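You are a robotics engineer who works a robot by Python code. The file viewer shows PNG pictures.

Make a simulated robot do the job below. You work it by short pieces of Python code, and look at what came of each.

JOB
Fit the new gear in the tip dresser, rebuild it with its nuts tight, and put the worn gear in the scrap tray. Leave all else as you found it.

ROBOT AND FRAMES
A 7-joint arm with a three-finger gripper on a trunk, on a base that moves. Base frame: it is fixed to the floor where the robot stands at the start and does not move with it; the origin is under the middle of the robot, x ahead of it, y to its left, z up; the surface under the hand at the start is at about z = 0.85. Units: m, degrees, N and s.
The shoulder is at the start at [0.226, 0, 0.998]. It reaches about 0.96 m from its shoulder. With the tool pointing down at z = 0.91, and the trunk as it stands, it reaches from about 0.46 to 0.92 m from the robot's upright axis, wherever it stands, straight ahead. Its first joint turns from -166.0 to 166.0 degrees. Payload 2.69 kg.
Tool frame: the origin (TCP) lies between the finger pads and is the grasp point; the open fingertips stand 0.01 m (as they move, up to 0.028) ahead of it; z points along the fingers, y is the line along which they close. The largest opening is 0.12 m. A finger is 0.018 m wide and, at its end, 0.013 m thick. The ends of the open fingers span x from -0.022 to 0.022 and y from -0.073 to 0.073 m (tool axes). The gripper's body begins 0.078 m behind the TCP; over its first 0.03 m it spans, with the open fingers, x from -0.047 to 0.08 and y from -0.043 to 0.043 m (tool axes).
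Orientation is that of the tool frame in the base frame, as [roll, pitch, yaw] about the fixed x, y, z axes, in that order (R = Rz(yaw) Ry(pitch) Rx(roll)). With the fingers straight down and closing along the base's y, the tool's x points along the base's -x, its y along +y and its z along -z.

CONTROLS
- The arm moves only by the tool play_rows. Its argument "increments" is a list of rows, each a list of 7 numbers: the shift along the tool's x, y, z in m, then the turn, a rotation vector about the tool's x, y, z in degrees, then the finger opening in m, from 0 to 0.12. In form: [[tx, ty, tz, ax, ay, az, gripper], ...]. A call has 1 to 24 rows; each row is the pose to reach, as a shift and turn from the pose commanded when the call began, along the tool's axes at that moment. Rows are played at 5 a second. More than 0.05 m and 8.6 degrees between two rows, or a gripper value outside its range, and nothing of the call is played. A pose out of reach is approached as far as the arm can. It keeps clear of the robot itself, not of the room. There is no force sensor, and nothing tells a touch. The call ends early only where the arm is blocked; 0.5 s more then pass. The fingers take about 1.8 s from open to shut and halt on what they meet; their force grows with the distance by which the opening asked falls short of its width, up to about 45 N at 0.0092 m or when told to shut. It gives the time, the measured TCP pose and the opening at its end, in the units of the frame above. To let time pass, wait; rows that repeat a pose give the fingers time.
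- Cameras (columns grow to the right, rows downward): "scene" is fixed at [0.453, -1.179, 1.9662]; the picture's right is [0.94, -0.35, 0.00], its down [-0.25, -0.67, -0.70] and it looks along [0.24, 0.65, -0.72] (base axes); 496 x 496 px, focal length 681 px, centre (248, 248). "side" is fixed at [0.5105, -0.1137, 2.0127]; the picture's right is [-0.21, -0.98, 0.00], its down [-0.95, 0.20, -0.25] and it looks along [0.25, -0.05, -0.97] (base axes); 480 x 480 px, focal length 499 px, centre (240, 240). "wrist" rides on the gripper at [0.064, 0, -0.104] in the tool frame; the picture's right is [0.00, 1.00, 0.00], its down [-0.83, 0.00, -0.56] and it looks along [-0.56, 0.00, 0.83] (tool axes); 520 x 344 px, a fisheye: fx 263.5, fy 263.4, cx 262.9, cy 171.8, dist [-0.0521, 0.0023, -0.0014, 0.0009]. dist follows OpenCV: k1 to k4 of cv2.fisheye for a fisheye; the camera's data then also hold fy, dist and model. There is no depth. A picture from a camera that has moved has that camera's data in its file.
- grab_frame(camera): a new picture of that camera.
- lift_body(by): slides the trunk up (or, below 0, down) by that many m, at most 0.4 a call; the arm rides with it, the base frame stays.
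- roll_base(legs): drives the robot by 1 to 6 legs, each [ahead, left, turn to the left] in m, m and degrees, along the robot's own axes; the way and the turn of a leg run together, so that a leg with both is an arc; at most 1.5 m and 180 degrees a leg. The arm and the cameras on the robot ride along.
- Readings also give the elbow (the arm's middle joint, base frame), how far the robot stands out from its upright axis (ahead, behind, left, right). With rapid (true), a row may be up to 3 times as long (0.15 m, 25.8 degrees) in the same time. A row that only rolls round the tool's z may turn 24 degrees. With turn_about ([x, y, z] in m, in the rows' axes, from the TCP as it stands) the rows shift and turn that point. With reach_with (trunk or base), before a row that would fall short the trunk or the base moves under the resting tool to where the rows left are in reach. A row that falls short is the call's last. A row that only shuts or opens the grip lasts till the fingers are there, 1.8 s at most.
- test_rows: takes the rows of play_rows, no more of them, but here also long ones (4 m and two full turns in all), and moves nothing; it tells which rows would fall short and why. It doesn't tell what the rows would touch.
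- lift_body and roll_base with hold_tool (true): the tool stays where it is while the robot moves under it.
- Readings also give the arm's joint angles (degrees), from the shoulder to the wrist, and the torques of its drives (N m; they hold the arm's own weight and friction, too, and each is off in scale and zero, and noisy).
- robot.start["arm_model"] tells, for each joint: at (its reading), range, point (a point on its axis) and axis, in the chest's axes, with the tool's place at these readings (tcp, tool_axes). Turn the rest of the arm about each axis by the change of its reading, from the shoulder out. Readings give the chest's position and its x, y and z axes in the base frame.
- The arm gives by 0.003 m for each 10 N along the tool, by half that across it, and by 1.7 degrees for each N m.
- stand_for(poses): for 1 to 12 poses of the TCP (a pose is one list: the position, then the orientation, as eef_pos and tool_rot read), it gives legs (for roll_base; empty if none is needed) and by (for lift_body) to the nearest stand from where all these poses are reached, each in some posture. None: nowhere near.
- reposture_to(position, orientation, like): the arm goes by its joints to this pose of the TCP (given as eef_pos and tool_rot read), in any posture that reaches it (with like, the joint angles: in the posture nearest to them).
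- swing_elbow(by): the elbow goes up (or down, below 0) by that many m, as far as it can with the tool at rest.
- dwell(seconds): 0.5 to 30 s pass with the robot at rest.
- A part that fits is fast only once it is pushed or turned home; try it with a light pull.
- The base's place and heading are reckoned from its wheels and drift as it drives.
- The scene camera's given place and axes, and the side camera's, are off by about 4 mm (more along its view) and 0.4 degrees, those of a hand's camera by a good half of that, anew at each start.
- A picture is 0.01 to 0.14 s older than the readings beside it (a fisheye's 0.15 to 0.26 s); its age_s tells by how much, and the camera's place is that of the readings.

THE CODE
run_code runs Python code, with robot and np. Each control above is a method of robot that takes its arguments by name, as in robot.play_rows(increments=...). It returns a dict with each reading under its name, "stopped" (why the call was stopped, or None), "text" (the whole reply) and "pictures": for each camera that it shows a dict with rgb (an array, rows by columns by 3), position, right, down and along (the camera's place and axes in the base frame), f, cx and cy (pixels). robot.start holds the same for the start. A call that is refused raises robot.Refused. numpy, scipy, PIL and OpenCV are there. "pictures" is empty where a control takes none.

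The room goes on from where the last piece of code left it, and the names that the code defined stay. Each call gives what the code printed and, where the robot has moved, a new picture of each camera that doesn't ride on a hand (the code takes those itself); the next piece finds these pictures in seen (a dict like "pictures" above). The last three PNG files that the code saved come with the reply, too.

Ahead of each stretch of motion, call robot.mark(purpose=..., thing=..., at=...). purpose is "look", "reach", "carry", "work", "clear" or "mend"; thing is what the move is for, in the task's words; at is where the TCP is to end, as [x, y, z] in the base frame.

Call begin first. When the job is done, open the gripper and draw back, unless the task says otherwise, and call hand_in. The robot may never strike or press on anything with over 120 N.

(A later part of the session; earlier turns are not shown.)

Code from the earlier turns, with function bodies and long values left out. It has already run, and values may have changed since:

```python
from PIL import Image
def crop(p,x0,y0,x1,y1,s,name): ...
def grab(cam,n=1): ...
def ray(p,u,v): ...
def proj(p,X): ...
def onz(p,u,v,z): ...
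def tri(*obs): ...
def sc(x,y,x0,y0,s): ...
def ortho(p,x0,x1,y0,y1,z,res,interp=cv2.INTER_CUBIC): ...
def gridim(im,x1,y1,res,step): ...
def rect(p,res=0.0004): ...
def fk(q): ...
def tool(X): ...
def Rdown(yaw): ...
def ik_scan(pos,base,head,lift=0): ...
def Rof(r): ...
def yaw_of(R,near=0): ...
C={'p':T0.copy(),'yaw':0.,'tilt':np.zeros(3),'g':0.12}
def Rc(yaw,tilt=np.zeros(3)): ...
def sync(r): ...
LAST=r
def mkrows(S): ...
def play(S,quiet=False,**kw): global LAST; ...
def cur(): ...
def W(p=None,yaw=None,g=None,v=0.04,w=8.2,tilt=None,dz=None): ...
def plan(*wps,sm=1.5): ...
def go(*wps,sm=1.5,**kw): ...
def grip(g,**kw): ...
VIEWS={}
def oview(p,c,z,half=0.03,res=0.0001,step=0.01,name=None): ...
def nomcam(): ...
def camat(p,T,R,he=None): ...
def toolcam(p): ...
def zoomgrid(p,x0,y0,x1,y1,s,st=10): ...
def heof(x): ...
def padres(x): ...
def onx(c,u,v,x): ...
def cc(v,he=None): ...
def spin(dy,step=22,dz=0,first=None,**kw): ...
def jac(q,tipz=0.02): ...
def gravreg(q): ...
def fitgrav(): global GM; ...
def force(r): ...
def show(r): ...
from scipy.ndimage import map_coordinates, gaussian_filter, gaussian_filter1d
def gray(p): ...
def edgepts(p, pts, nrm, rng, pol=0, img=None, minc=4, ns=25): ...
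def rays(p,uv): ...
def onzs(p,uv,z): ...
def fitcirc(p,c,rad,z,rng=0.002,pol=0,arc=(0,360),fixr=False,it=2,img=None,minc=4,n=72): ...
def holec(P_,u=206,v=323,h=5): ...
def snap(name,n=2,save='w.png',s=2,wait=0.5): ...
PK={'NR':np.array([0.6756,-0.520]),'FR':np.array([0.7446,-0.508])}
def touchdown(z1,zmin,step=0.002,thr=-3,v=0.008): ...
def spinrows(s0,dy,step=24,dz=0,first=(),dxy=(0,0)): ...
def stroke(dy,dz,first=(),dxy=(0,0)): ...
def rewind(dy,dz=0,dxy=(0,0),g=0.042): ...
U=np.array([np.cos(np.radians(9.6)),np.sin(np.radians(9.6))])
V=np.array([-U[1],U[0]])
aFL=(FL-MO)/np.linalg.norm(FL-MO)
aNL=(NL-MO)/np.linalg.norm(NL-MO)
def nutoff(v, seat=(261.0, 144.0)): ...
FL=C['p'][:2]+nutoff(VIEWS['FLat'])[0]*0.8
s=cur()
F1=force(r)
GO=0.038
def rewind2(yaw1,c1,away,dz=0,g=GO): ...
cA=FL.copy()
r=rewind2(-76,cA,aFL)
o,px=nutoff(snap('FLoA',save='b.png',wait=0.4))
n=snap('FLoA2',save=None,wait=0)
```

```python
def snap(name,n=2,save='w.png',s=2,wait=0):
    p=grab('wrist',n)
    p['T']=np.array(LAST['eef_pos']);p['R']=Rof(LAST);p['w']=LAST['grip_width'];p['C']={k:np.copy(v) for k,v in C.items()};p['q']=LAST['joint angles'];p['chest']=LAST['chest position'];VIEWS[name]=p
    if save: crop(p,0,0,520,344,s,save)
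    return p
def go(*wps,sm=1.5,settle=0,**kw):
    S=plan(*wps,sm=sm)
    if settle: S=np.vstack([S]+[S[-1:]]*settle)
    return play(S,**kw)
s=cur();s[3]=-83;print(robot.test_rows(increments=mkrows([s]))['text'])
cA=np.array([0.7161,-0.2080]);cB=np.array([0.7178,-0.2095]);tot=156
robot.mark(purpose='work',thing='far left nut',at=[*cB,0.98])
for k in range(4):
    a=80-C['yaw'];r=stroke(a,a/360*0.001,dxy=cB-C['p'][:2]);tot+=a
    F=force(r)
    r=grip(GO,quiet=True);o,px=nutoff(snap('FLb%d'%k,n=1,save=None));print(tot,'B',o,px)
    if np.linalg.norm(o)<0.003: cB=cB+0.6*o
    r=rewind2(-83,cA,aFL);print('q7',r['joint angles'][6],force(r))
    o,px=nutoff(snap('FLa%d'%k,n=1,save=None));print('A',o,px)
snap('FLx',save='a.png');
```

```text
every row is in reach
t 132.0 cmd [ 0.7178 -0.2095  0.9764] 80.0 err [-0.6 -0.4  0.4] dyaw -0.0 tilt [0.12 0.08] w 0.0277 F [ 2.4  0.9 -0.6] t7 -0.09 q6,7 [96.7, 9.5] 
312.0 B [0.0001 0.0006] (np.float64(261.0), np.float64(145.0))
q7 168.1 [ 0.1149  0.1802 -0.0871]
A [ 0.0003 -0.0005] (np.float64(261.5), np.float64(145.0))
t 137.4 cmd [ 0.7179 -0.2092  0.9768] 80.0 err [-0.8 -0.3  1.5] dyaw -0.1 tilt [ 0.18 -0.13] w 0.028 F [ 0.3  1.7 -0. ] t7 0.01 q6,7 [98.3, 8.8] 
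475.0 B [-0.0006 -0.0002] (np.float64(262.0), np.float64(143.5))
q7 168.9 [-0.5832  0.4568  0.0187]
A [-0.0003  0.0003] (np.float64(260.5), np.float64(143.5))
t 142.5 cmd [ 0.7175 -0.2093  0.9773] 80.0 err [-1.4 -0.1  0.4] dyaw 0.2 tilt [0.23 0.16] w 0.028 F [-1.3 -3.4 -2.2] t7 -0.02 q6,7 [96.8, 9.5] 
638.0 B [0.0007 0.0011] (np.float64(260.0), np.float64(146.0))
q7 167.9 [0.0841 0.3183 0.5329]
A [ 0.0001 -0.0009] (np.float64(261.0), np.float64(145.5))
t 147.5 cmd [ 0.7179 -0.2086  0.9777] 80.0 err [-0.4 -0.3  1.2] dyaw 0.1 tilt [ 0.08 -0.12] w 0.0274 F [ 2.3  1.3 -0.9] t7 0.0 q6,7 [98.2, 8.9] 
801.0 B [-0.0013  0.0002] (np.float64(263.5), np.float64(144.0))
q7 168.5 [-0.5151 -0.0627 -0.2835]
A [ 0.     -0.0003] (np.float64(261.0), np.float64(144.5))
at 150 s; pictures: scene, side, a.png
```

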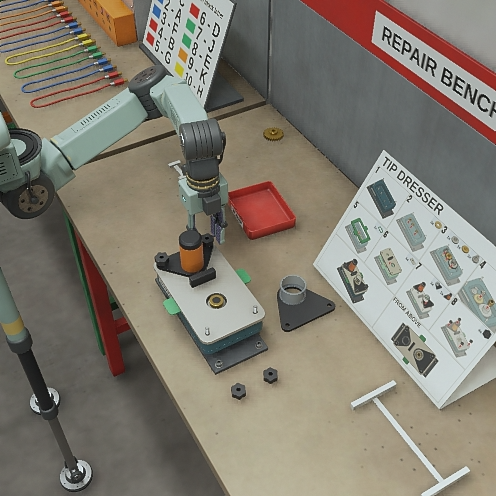

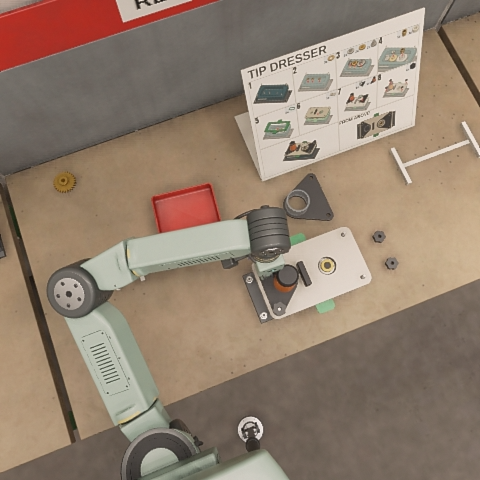

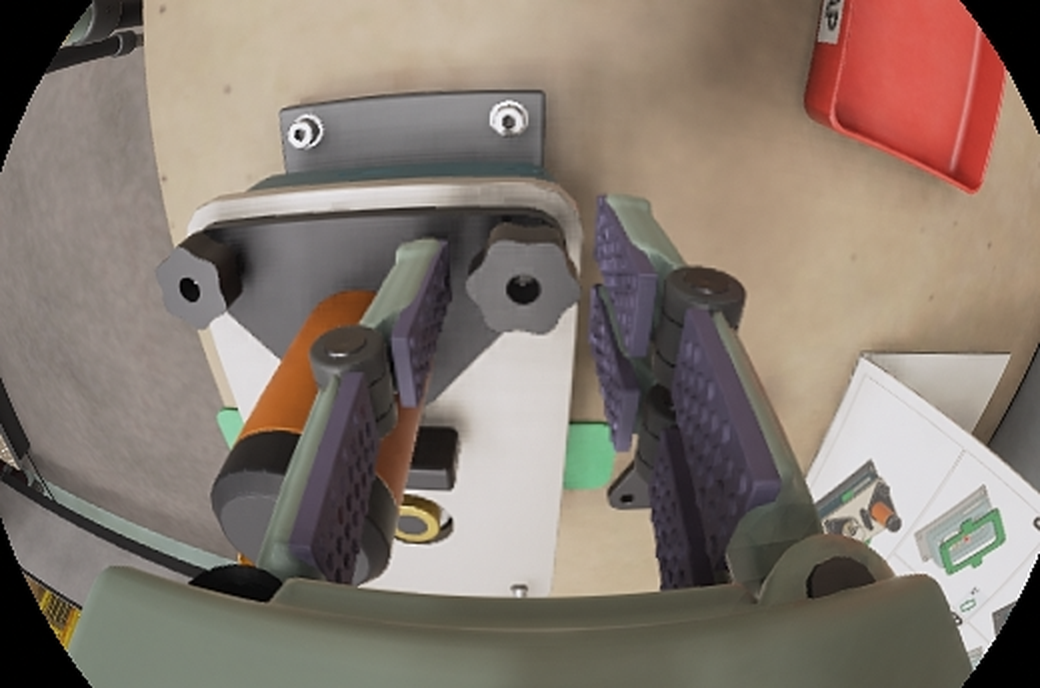

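```python
cB=np.array([0.7174,-0.2090])
for k in range(4):
    a=80-C['yaw']+(2 if k==3 else 0);r=stroke(a,a/360*0.001+(0.003 if k==3 else 0),dxy=cB-C['p'][:2]);tot+=a
    if k<3:
        r=grip(GO,quiet=True);r=rewind2(-83,cA,aFL)
print(tot);snap('FLfree',save='a.png');
```

```text
t 152.6 cmd [ 0.7174 -0.209   0.9782] 80.0 err [0.  0.3 1.9] dyaw 0.1 tilt [0.31 0.05] w 0.028 F [-1.1 -0.7 -4.3] t7 -0.08 q6,7 [97.0, 9.6] 
t 157.6 cmd [ 0.7174 -0.209   0.9786] 80.0 err [-1.  -0.1  1.1] dyaw 0.1 tilt [-0.02 -0.1 ] w 0.0277 F [-1.5  0.3 -1.1] t7 -0.03 q6,7 [98.4, 8.7] 
t 163.1 cmd [ 0.7174 -0.209   0.9791] 80.0 err [ 0.  -0.6  1.7] dyaw 0.4 tilt [ 0.2  -0.03] w 0.0279 F [-3.6  0.1 -1.7] t7 -0.08 q6,7 [96.8, 9.6] 
t 168.5 cmd [ 0.7174 -0.209   0.9826] 82.0 err [-0.7 -0.1  0.6] dyaw 0.2 tilt [-0.03 -0.2 ] w 0.028 F [-0.  -0.4 -1.3] t7 0.02 q6,7 [98.4, 6.9] 
1455.0
at 168 s; pictures: scene, side, a.png
```

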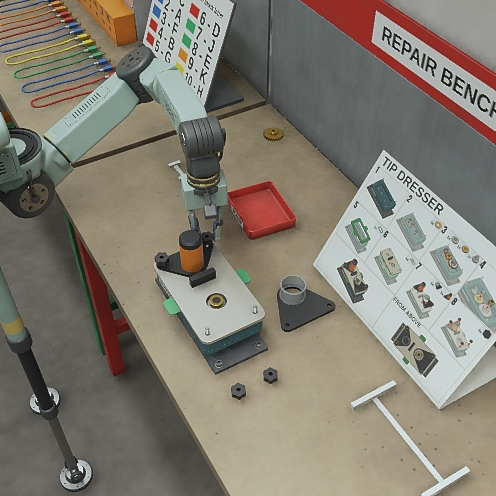

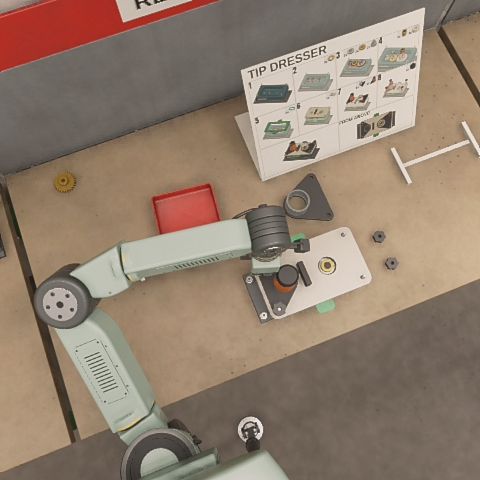

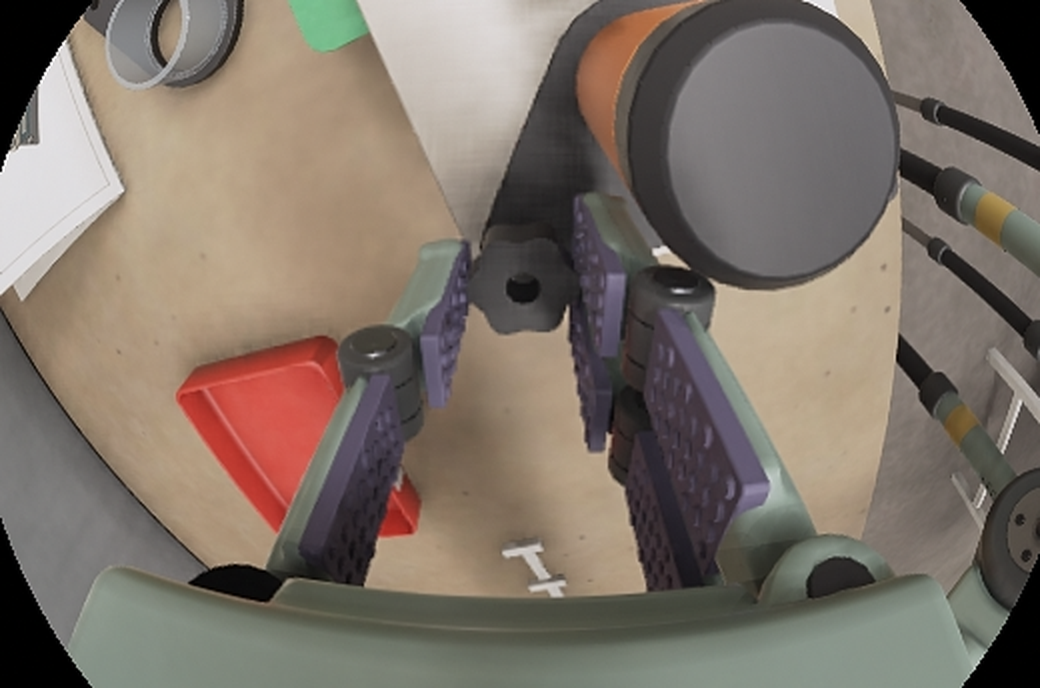

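```python
CD=np.array([0.6825,-0.3156])
PK['FL']=CD+0.12*U+0.18*V;PK['NL']=CD+0.12*U+0.245*V
FLc=dict(A=cA.copy(),B=cB.copy())
robot.mark(purpose='carry',thing='far left nut',at=[*PK['FL'],0.884])
r=go(W(dz=0.008,v=0.006),sm=0.5)
assert force(r)[2]<4
r=go(W([*cB,1.002],78,v=0.015),W([*PK['FL'],0.99],45,v=0.035),W([*PK['FL'],0.90],20,v=0.035),W([*PK['FL'],0.883],v=0.009))
while force(r)[2]>-2.0 and C['p'][2]>0.878: r=go(W(dz=-0.002,v=0.01),sm=0.001)
```

```text
t 169.2 cmd [ 0.7174 -0.209   0.9906] 82.0 err [-0.6 -0.5  1.2] dyaw 0.0 tilt [ 0.17 -0.23] w 0.028 F [-0.6  0.2  0.7] t7 0.01 q6,7 [99.2, 7.3] 
t 171.9 cmd [ 0.7708 -0.1181  0.883 ] 20.0 err [-0.8  0.8  2.1] dyaw 0.2 tilt [0.12 0.26] w 0.028 F [-0.1  0.1 -0.6] t7 0.05 q6,7 [98.1, 78.3] 
t 172.3 cmd [ 0.7708 -0.1181  0.881 ] 20.0 err [0.1 0.  3.4] dyaw 0.3 tilt [0.15 0.16] w 0.028 F [ 0.9 -0.4 -5.1] t7 0.01 q6,7 [98.0, 78.4]
at 172 s; pictures: scene, side
```

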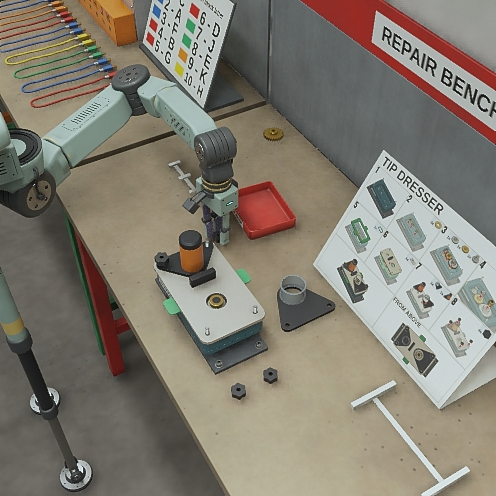

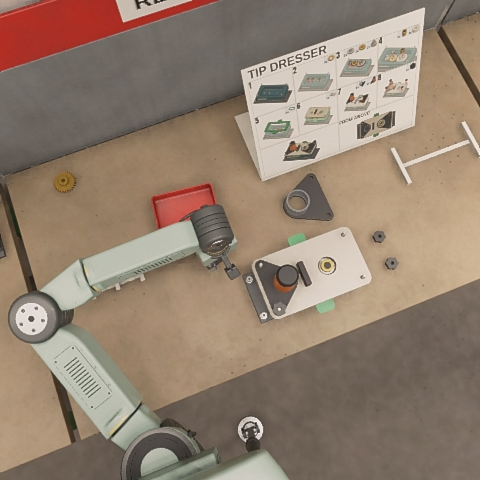

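```python
def release(z,g):
    s=cur();s[2]=z;s[7]=g;w0=LAST['grip_width']
    r=play([s],quiet=True)
    if r['grip_width']<min(g-0.002,w0+0.007): r=grip(g,quiet=True)
    return r
robot.mark(purpose='clear',thing='far left nut',at=[*PK['FL'],0.94])
release(0.8825,GO+0.002);snap('FLparked',save=None)
NL=np.array([0.6137,-0.2255])
robot.mark(purpose='reach',thing='near left nut',at=[*(NL+0.004*aNL),0.995])
S=plan(W([*PK['FL'],0.93],10),W([0.72,-0.125,0.995],-15,g=GO),W([*(NL+0.05*V),1.003],-50,g=GO),W([*(NL+0.004*aNL),0.995],-60,v=0.02))
S=np.vstack([S,S[-1:]])
print(len(S),robot.test_rows(increments=mkrows(S[:24]))['text'])
r=play(S)
v=cc(snap('NLlow',save='a.png'))
Image.fromarray(zoomgrid(v,225,85,305,165,8)).save('b.png')
```

```text
14 every row is in reach
t 176.1 cmd [ 0.61   -0.2239  0.995 ] -60.0 err [-1.   0.8  1.6] dyaw 0.2 tilt [-0.19  0.12] w 0.0378 F [ 0.1 -0.3 -0.7] t7 -0.03 q6,7 [102.9, 128.7]
at 176 s; pictures: scene, side, a.png, b.png
```

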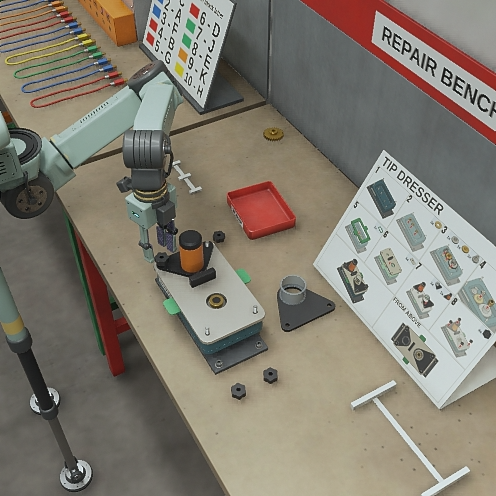

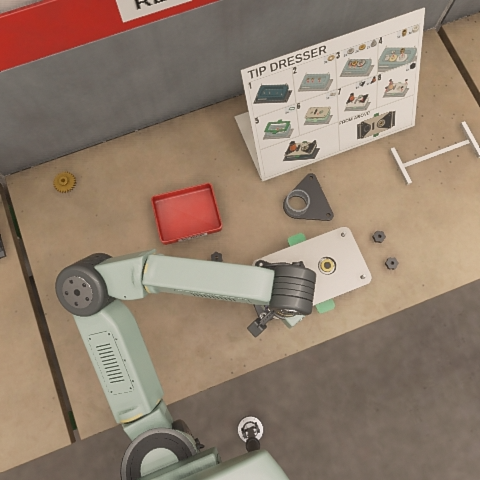

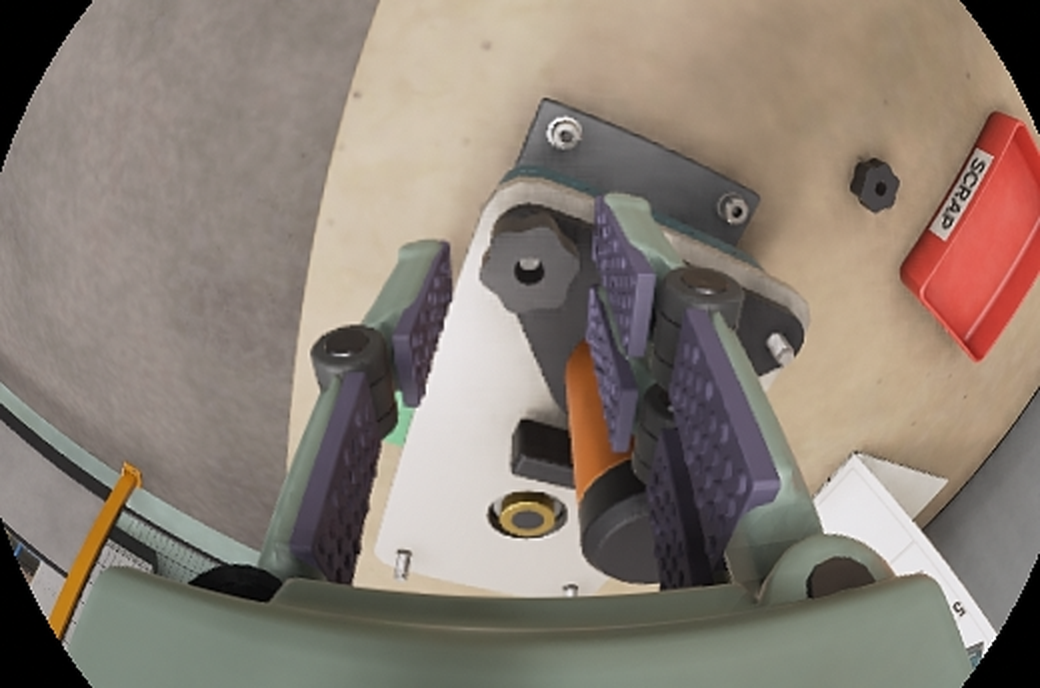

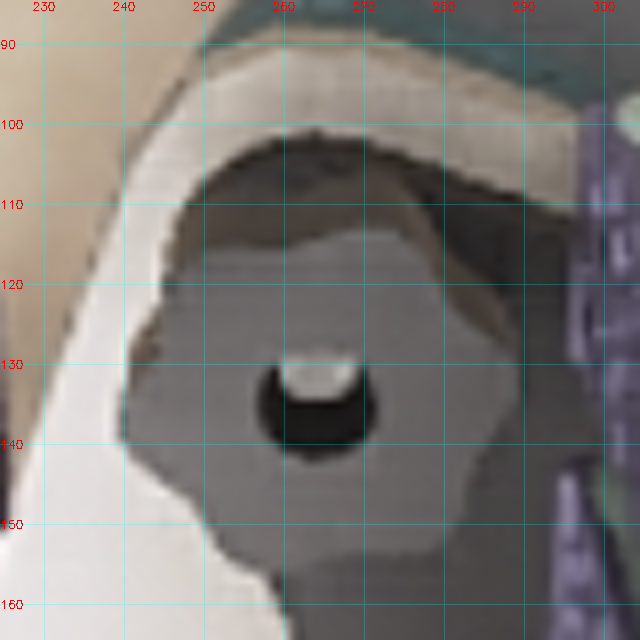

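```python
v=cc(VIEWS['NLlow'])
print(onz(v,264.2,135.2,0.9595),'seat check',onz(cc(VIEWS['FLa3']),261,144,0.9595+0.0022)[:2]-VIEWS['FLa3']['C']['p'][:2])
NL=onz(v,264.2,135.2,0.9595)[:2]
robot.mark(purpose='reach',thing='near left nut',at=[*NL,0.9755])
r=go(W([*NL,0.99],v=0.008),W([*NL,0.9755],v=0.01),sm=0.7)
o,px=nutoff(snap('NLat',save='a.png'));print(o,px)
robot.mark(purpose='work',thing='near left nut',at=[*NL,0.98])
if np.linalg.norm(o)>0.0012:
    s=cur();s[:2]+=0.8*o;r=play([s],quiet=True)
cA=C['p'][:2].copy()
r=grip(0)
r=play(spinrows(cur(),126,23.9,0.00035,(5,16,34)));F1=force(r)
snap('NL126',save='b.png')
if np.linalg.norm(F1)<13:
    r=play(spinrows(cur(),128,23.9,0.00035,dxy=-F1[:2]*0.0002))
    r=grip(GO);o,px=nutoff(snap('NLoB',save='c.png'));print(o,px)
```

```text
[ 0.6136 -0.2255  0.9595] seat check [0.0003 0.0009]
t 177.1 cmd [ 0.6136 -0.2255  0.9755] -60.0 err [-1.2  0.6  2.5] dyaw 0.2 tilt [-0.19  0.12] w 0.0378 F [-0.1 -0.2 -0.7] t7 0.02 q6,7 [101.5, 128.7] 
[0.    0.001] (np.float64(262.0), np.float64(142.5))
t 178.0 cmd [ 0.6136 -0.2255  0.9755] -60.0 err [-1.4  0.3  2. ] dyaw 0.3 tilt [-0.1   0.17] w 0.0277 F [-2.4 -1.  -1. ] t7 -0.01 q6,7 [101.5, 128.6] 
t 179.9 cmd [ 0.6136 -0.2255  0.9758] 66.0 err [ 1.  -1.5  2.6] dyaw -0.0 tilt [-0.13 -0.05] w 0.0277 F [-1.4  0.8  0.5] t7 0.06 q6,7 [96.7, 5.8] 
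t 181.6 cmd [ 0.6139 -0.2257  0.9762] 194.0 err [1.6 0.9 1.4] dyaw 0.3 tilt [ 0.32 -0.02] w 0.0277 F [-3.6  1.  -4.1] t7 -0.03 q6,7 [95.6, -121.6] 
t 182.2 cmd [ 0.6139 -0.2257  0.9762] 194.0 err [-0.3 -0.8  0.4] dyaw 0.1 tilt [-0.1  -0.02] w 0.0378 F [ 0.2 -0.3 -1.6] t7 -0.01 q6,7 [95.5, -121.5] 
[ 0.0009 -0.    ] (np.float64(261.5), np.float64(142.5))
at 182 s; pictures: scene, side, a.png, b.png, c.png
```

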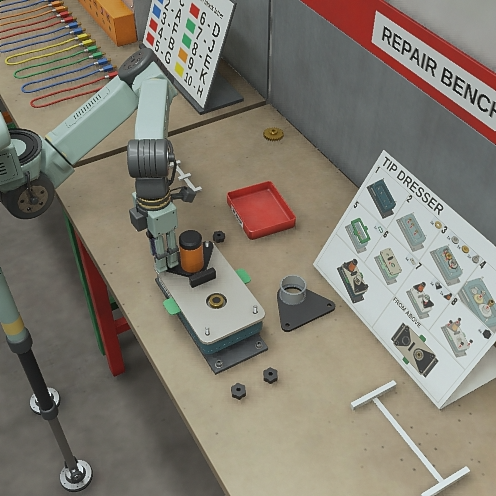

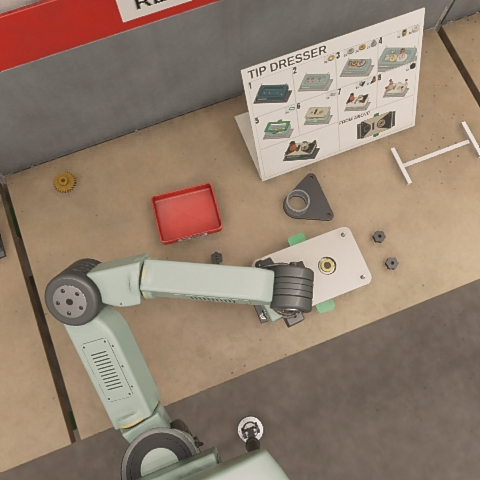

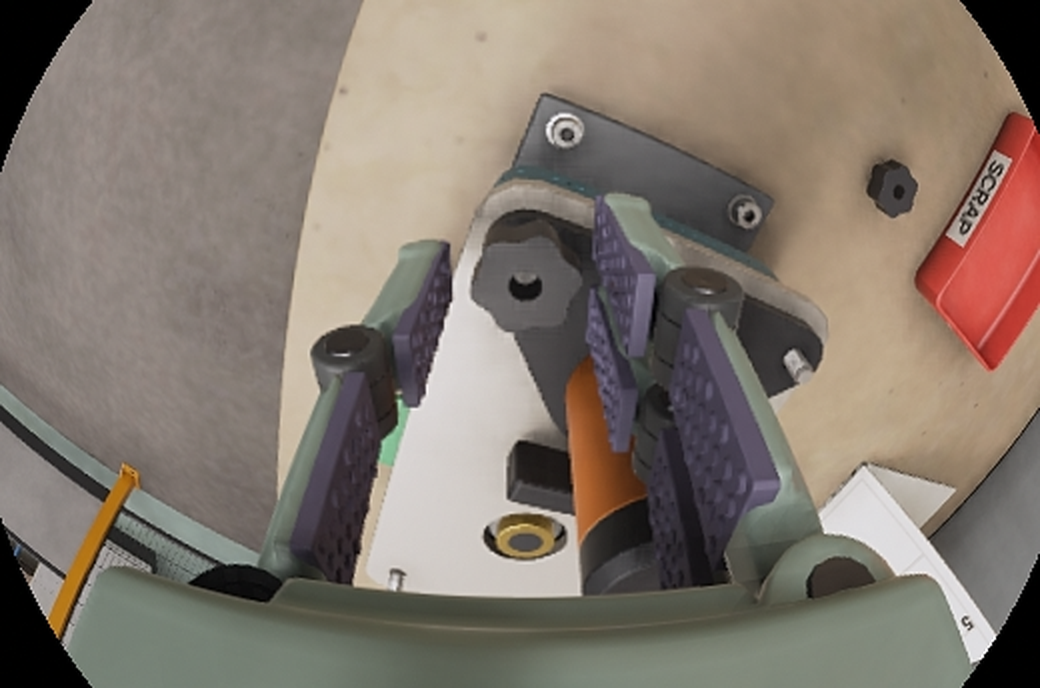

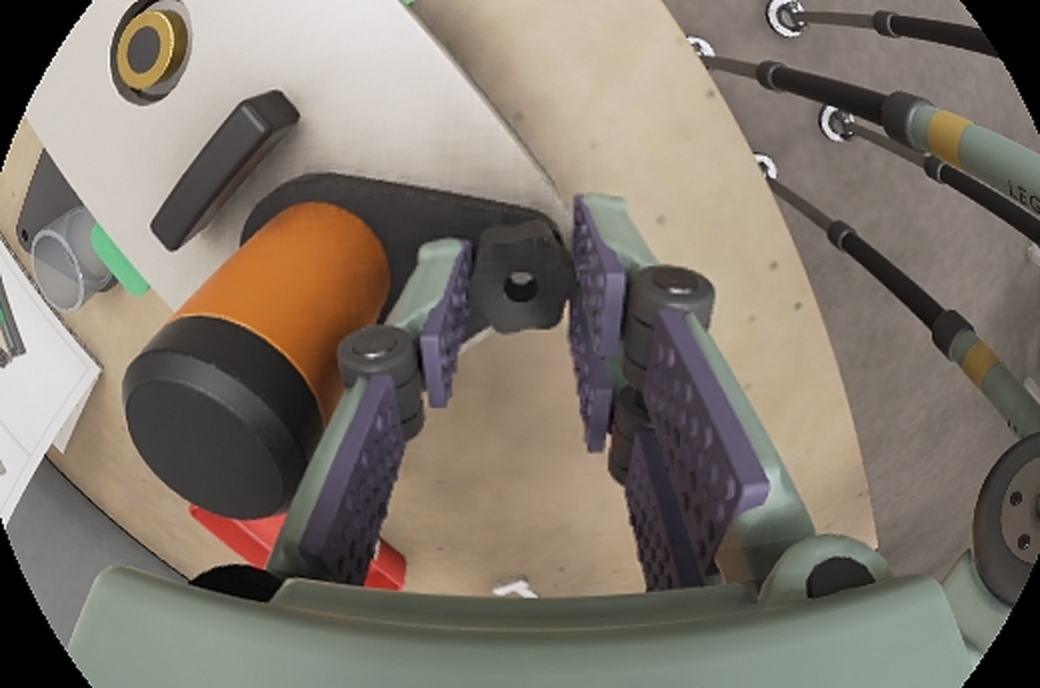

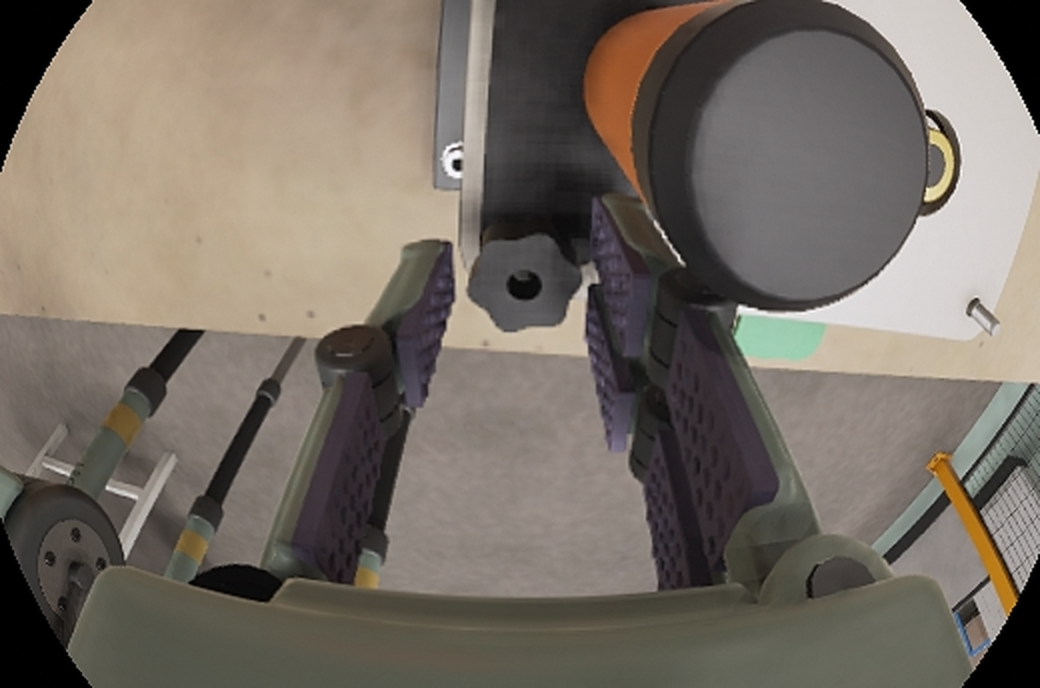

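```python
cA=np.array([0.6140,-0.2251]);cB=np.array([0.6146,-0.2257]);tot=254
for k in range(5):
    r=rewind2(-57,cA,aNL)
    a=188-C['yaw'];r=stroke(a,a/360*0.001+(0.003 if k==4 else 0),dxy=cB-C['p'][:2]);tot+=a
    if k<4: r=grip(GO,quiet=True)
print(tot);snap('NLfree',save='a.png');NLc=dict(A=cA.copy(),B=cB.copy())
```

```text
t 188.3 cmd [ 0.6146 -0.2257  0.9769] 188.0 err [ 0.7 -0.1  0.4] dyaw -0.0 tilt [ 0.21 -0.07] w 0.0279 F [-2.2  0.3 -0. ] t7 -0.03 q6,7 [98.1, -116.7] 
t 195.3 cmd [ 0.6146 -0.2257  0.9776] 188.0 err [-0.7 -1.2  1.4] dyaw 0.5 tilt [ 0.33 -0.15] w 0.0275 F [-3.3  2.4  0.5] t7 -0.03 q6,7 [95.8, -116.0] 
t 202.0 cmd [ 0.6146 -0.2257  0.9782] 188.0 err [-1.4 -0.1  0.9] dyaw 0.1 tilt [0.17 0.23] w 0.0276 F [-1.9 -2.9 -1.2] t7 0.01 q6,7 [97.5, -116.3] 
t 208.7 cmd [ 0.6146 -0.2257  0.9789] 188.0 err [-0.4  0.1  0.9] dyaw 0.2 tilt [0.4  0.06] w 0.0276 F [-4.8  2.5 -0.9] t7 -0.04 q6,7 [96.7, -115.9] 
t 215.5 cmd [ 0.6146 -0.2257  0.9826] 188.0 err [-0.9  0.   1.1] dyaw 0.1 tilt [ 0.11 -0.08] w 0.0279 F [-0.4  0.3 -0.4] t7 0.02 q6,7 [98.1, -116.4] 
1479.0
at 215 s; pictures: scene, side, a.png
```

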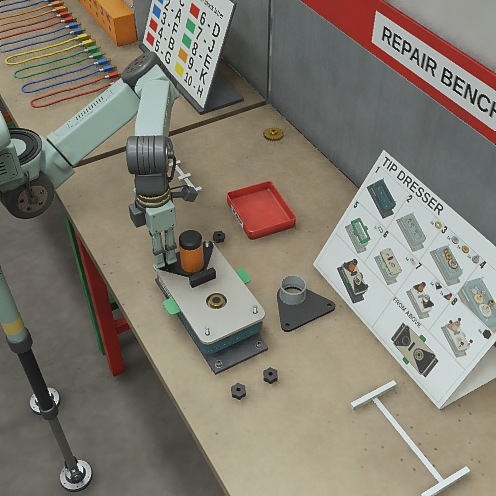

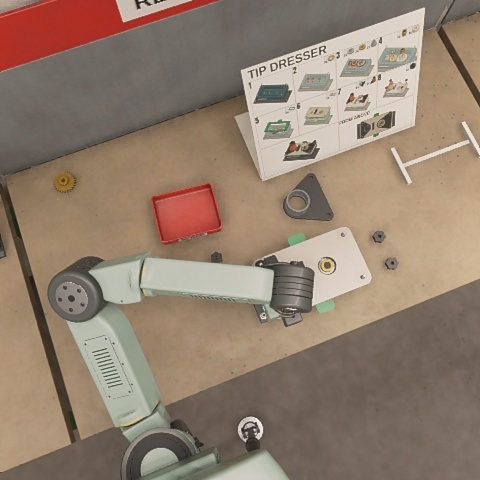

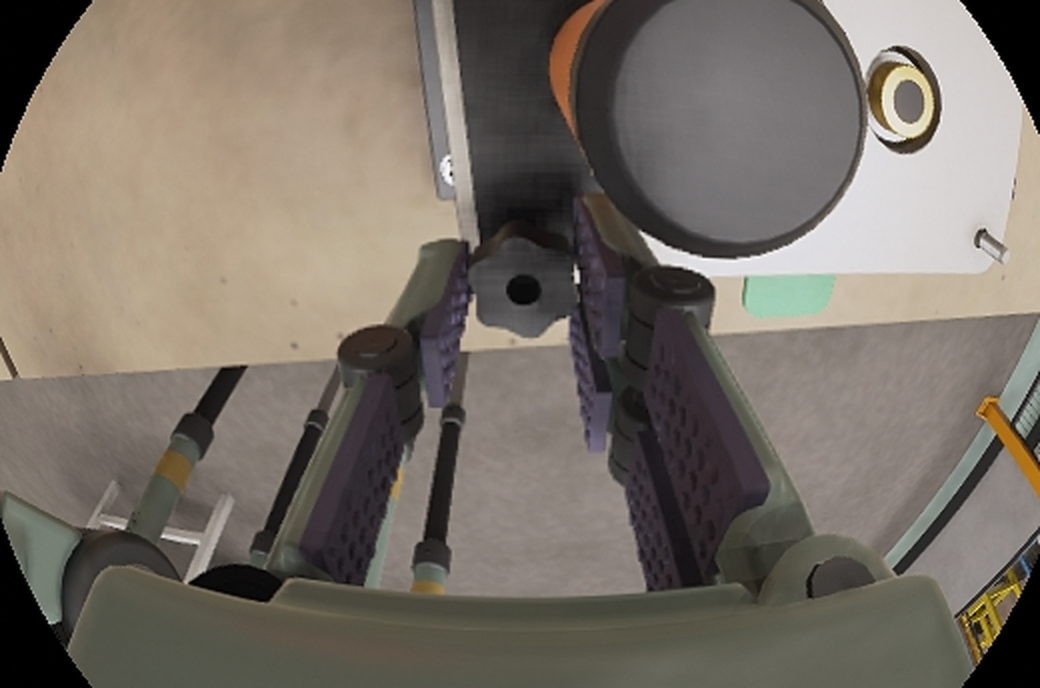

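```python
robot.mark(purpose='carry',thing='near left nut',at=[*PK['NL'],0.883])
r=go(W(dz=0.008,v=0.006),sm=0.5)
assert force(r)[2]<4
S=plan(W([*cB,1.002],185,v=0.015),W([*(cB+0.07*V+0.01*U),1.003],160,v=0.035),W([*PK['NL'],0.975],105,v=0.035),W([*PK['NL'],0.90],70,v=0.035),W([*PK['NL'],0.8815],v=0.009))
print(len(S),robot.test_rows(increments=mkrows(S[:24]))['text'])
r=play(S)
while force(r)[2]>-2.0 and C['p'][2]>0.878: r=go(W(dz=-0.002,v=0.01),sm=0.001)
```

```text
t 216.3 cmd [ 0.6146 -0.2257  0.9906] 188.0 err [-0.8  0.7  1.4] dyaw -0.1 tilt [ 0.11 -0.09] w 0.0279 F [-0.4  0.5 -0.7] t7 0.0 q6,7 [98.7, -115.9] 
19 every row is in reach
t 220.2 cmd [ 0.76   -0.054   0.8815] 70.0 err [0.1 0.2 3.5] dyaw 0.0 tilt [-0.  0.] w 0.0279 F [-0.1  0.3 -5.1] t7 -0.05 q6,7 [96.6, 33.9]
at 220 s; pictures: scene, side
```

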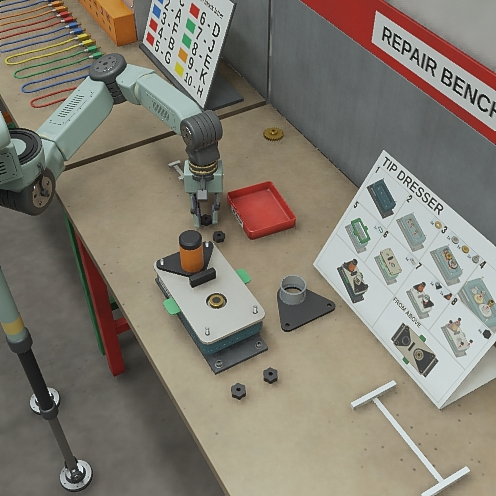

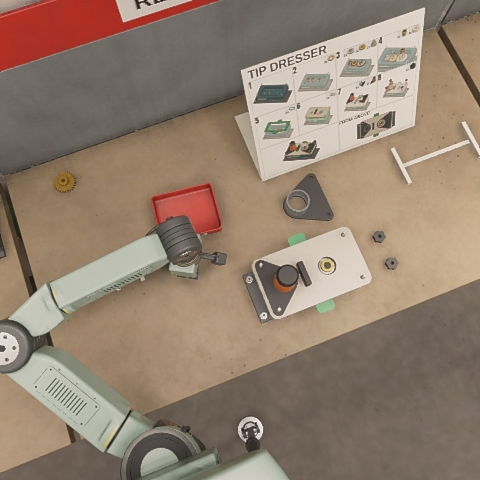

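```python
robot.mark(purpose='clear',thing='near left nut',at=[*PK['NL'],0.94])
release(0.883,0.040);snap('NLparked',save=None)
MO=np.array([0.6714,-0.2513])
robot.mark(purpose='reach',thing='motor bracket',at=[*MO,1.06])
S=plan(W([*PK['NL'],0.93],58),W([0.72,-0.13,1.06],0,g=0.064),W([*MO,1.068],-50,g=0.064),W([*MO,1.06],-55,v=0.012))
S=np.vstack([S,S[-1:]])
print(len(S),robot.test_rows(increments=mkrows(S[:24]))['text'])
r=play(S)
v=cc(snap('MOhov',save='a.png'))
oview(v,MO,1.02,half=0.04,name='b.png');
```

```text
18 every row is in reach
t 224.9 cmd [ 0.6714 -0.2513  1.06  ] -55.0 err [-0.6 -0.1 -0.4] dyaw 0.1 tilt [-0.09  0.3 ] w 0.0637 F [-0.4  0.7  1.3] t7 -0.03 q6,7 [113.2, 132.7]
at 225 s; pictures: scene, side, a.png, b.png
```

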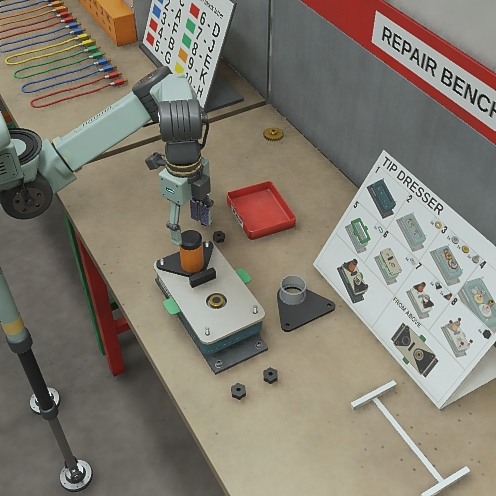

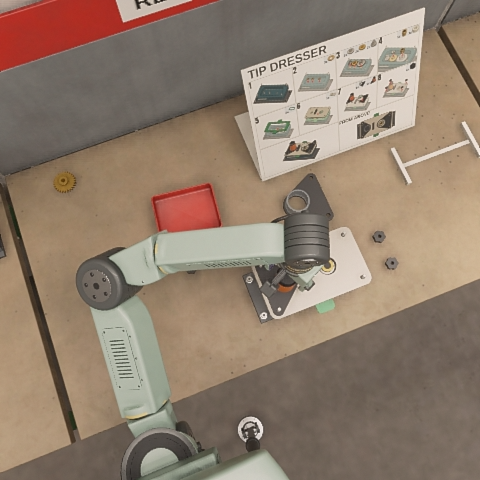

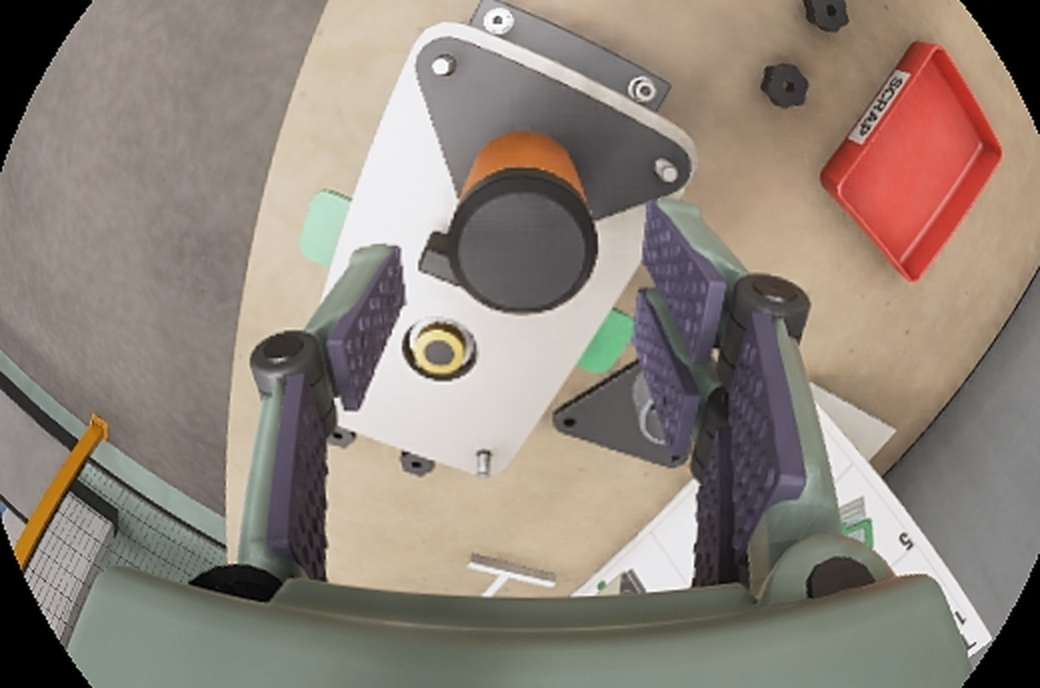

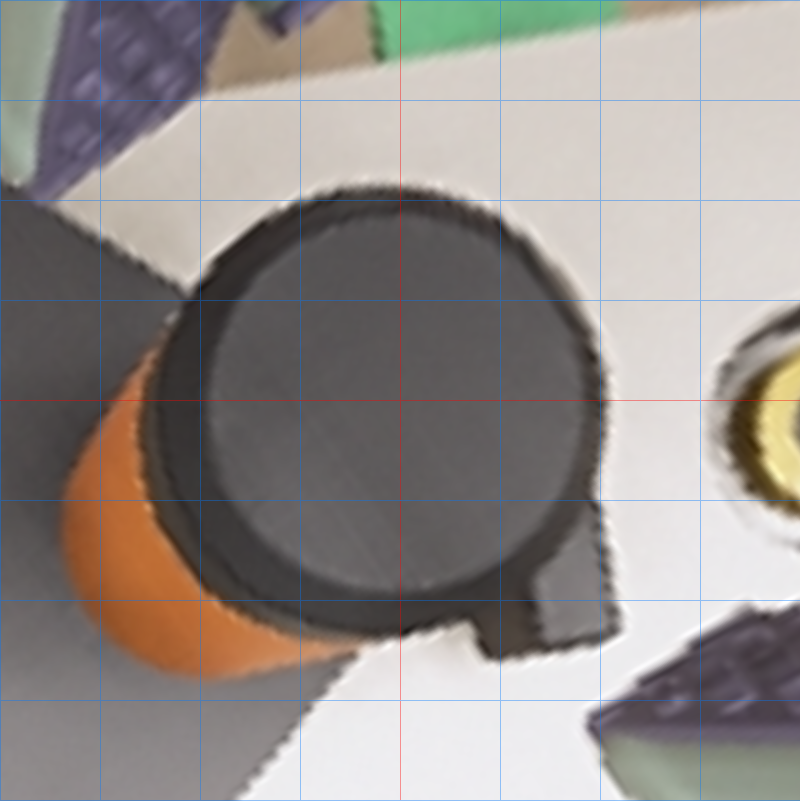

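```python
MO=np.array([0.6712,-0.2511]);ZMO=1.003
robot.mark(purpose='reach',thing='motor bracket',at=[*MO,ZMO])
r=go(W([*MO,ZMO],v=0.022),sm=1.2)
r=grip(0.034)
snap('MOgrip',save='a.png')
robot.mark(purpose='carry',thing='motor bracket',at=[*MO,ZMO+0.035])
r=go(W(dz=0.006,v=0.004),sm=0.5)
if force(r)[2]<9:
    r=go(W(dz=0.029,v=0.011),sm=1,settle=1)
snap('MOup',save='b.png')
crop(grab('scene',3),130,190,270,350,6,'c.png')
```

```text
t 226.1 cmd [ 0.6712 -0.2511  1.003 ] -55.0 err [-1.1  0.1  0.4] dyaw 0.2 tilt [-0.15  0.38] w 0.0637 F [-0.4  0.2 -0.3] t7 -0.01 q6,7 [105.6, 132.7] 
t 227.2 cmd [ 0.6712 -0.2511  1.003 ] -55.0 err [-1.2  0.2  0.6] dyaw 0.2 tilt [-0.33 -0.23] w 0.0447 F [-0.   0.5 -0.4] t7 0.02 q6,7 [105.4, 132.7] 
t 228.1 cmd [ 0.6712 -0.2511  1.009 ] -55.0 err [-0.6  0.5 -1.2] dyaw 0.2 tilt [-0.33 -0.23] w 0.0447 F [-0.3  0.6  7.1] t7 0.03 q6,7 [105.8, 132.9] 
t 229.1 cmd [ 0.6712 -0.2511  1.038 ] -55.0 err [0.4 1.  1.8] dyaw 0.2 tilt [-0.33 -0.23] w 0.0447 F [-0.3  0.7  4.9] t7 0.07 q6,7 [107.8, 134.2]
at 229 s; pictures: scene, side, a.png, b.png, c.png
```

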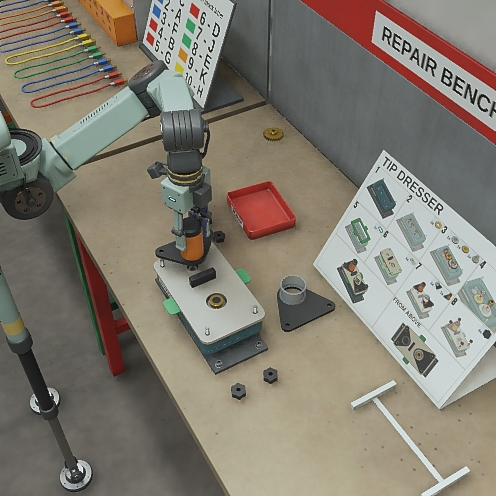

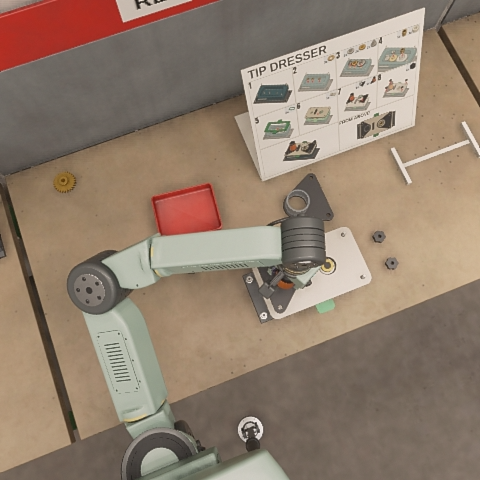

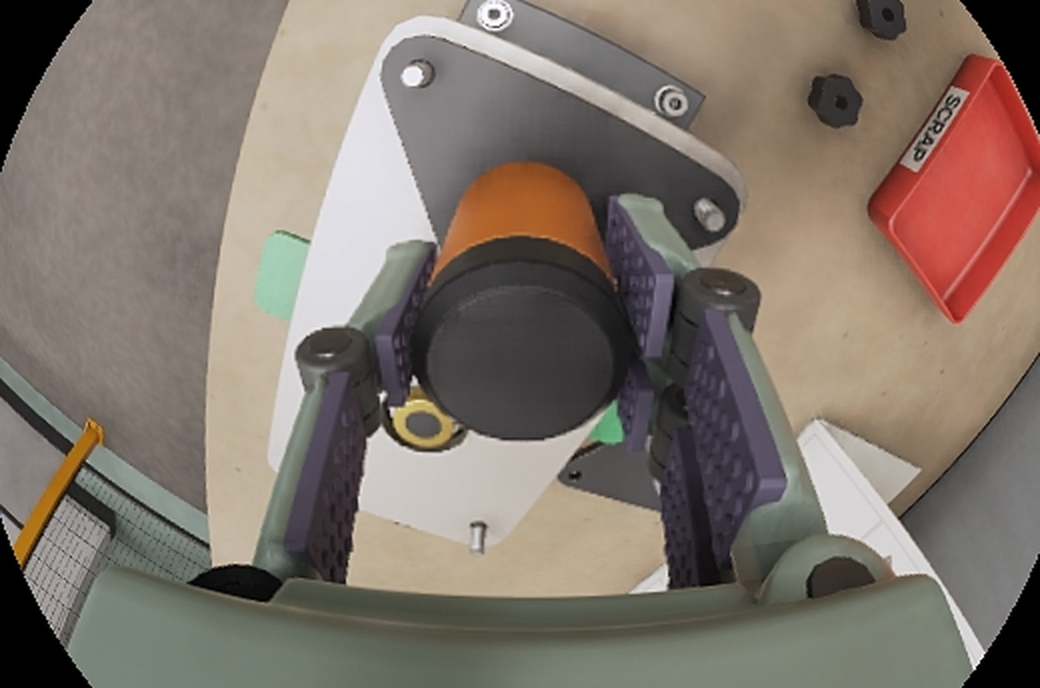

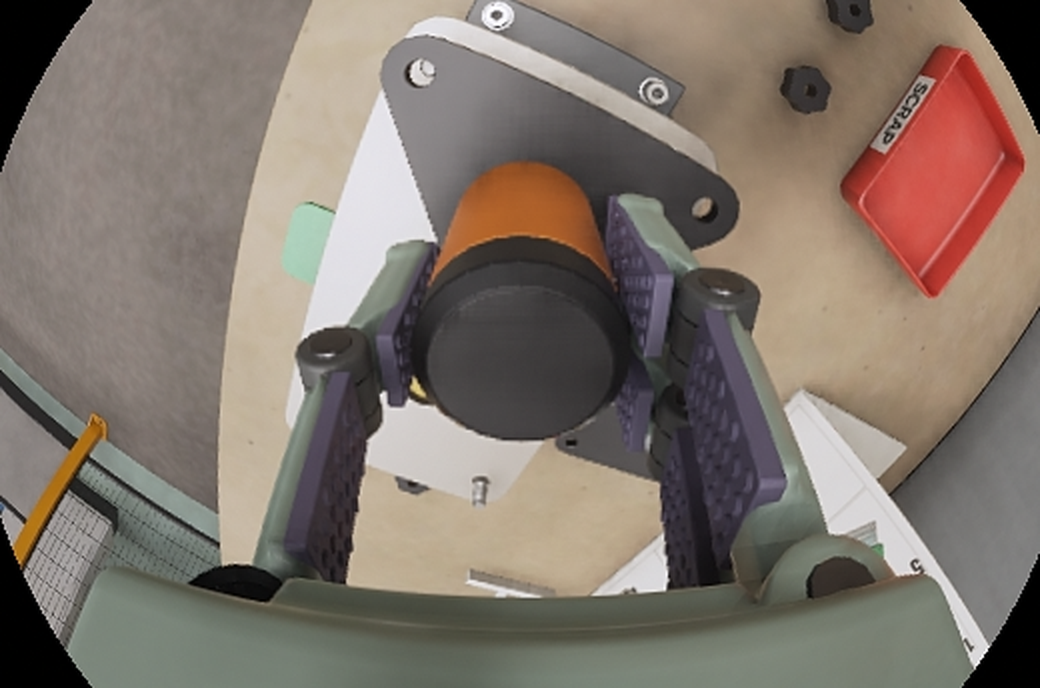

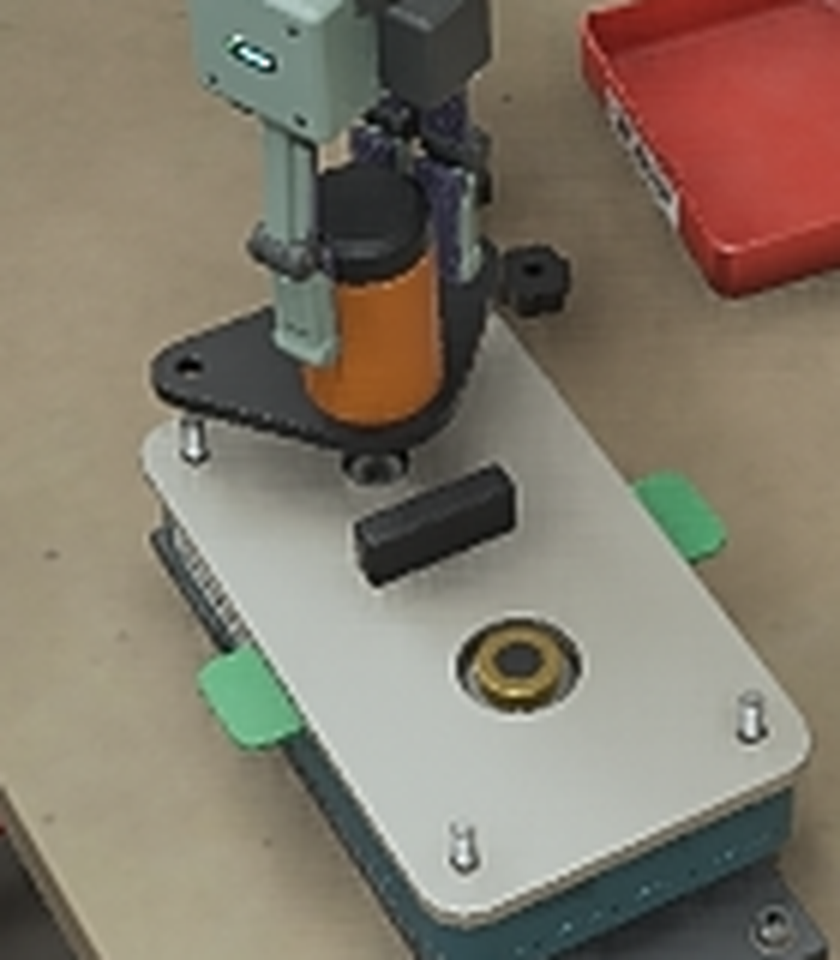

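```python
PK['MO']=MO+0.175*U-0.008*V
robot.mark(purpose='carry',thing='motor bracket',at=[*PK['MO'],0.918])
S=plan(W([*(MO+0.03*U),1.042],v=0.03),W([*PK['MO'],1.03],v=0.035),W([*PK['MO'],0.94],v=0.03),W([*PK['MO'],0.920],v=0.009))
t=robot.test_rows(increments=mkrows(S[:24]))['text'];print(len(S),t)
assert 'every row' in t
r=play(S)
while force(r)[2]>-1.0 and C['p'][2]>0.908: r=go(W(dz=-0.003,v=0.01),sm=0.001)
snap('MOpk',save='a.png');
```

```text
12 every row is in reach
t 231.8 cmd [ 0.8451 -0.2298  0.92  ] -55.0 err [-1.1 -0.6  1.3] dyaw 0.0 tilt [0.22 0.03] w 0.0447 F [ 0.  -0.2  5.4] t7 -0.07 q6,7 [100.5, 159.1] 
t 232.2 cmd [ 0.8451 -0.2298  0.917 ] -55.0 err [ 0.3 -0.2  3.2] dyaw 0.2 tilt [0.02 0.14] w 0.0447 F [-0.6 -0.   2.3] t7 0.03 q6,7 [100.5, 159.2] 
t 232.6 cmd [ 0.8451 -0.2298  0.914 ] -55.0 err [0.4 0.1 6.1] dyaw 0.2 tilt [-0.02 -0.14] w 0.0447 F [-1.3 -0.7 -4.6] t7 0.04 q6,7 [100.4, 159.4]
at 233 s; pictures: scene, side, a.png
```

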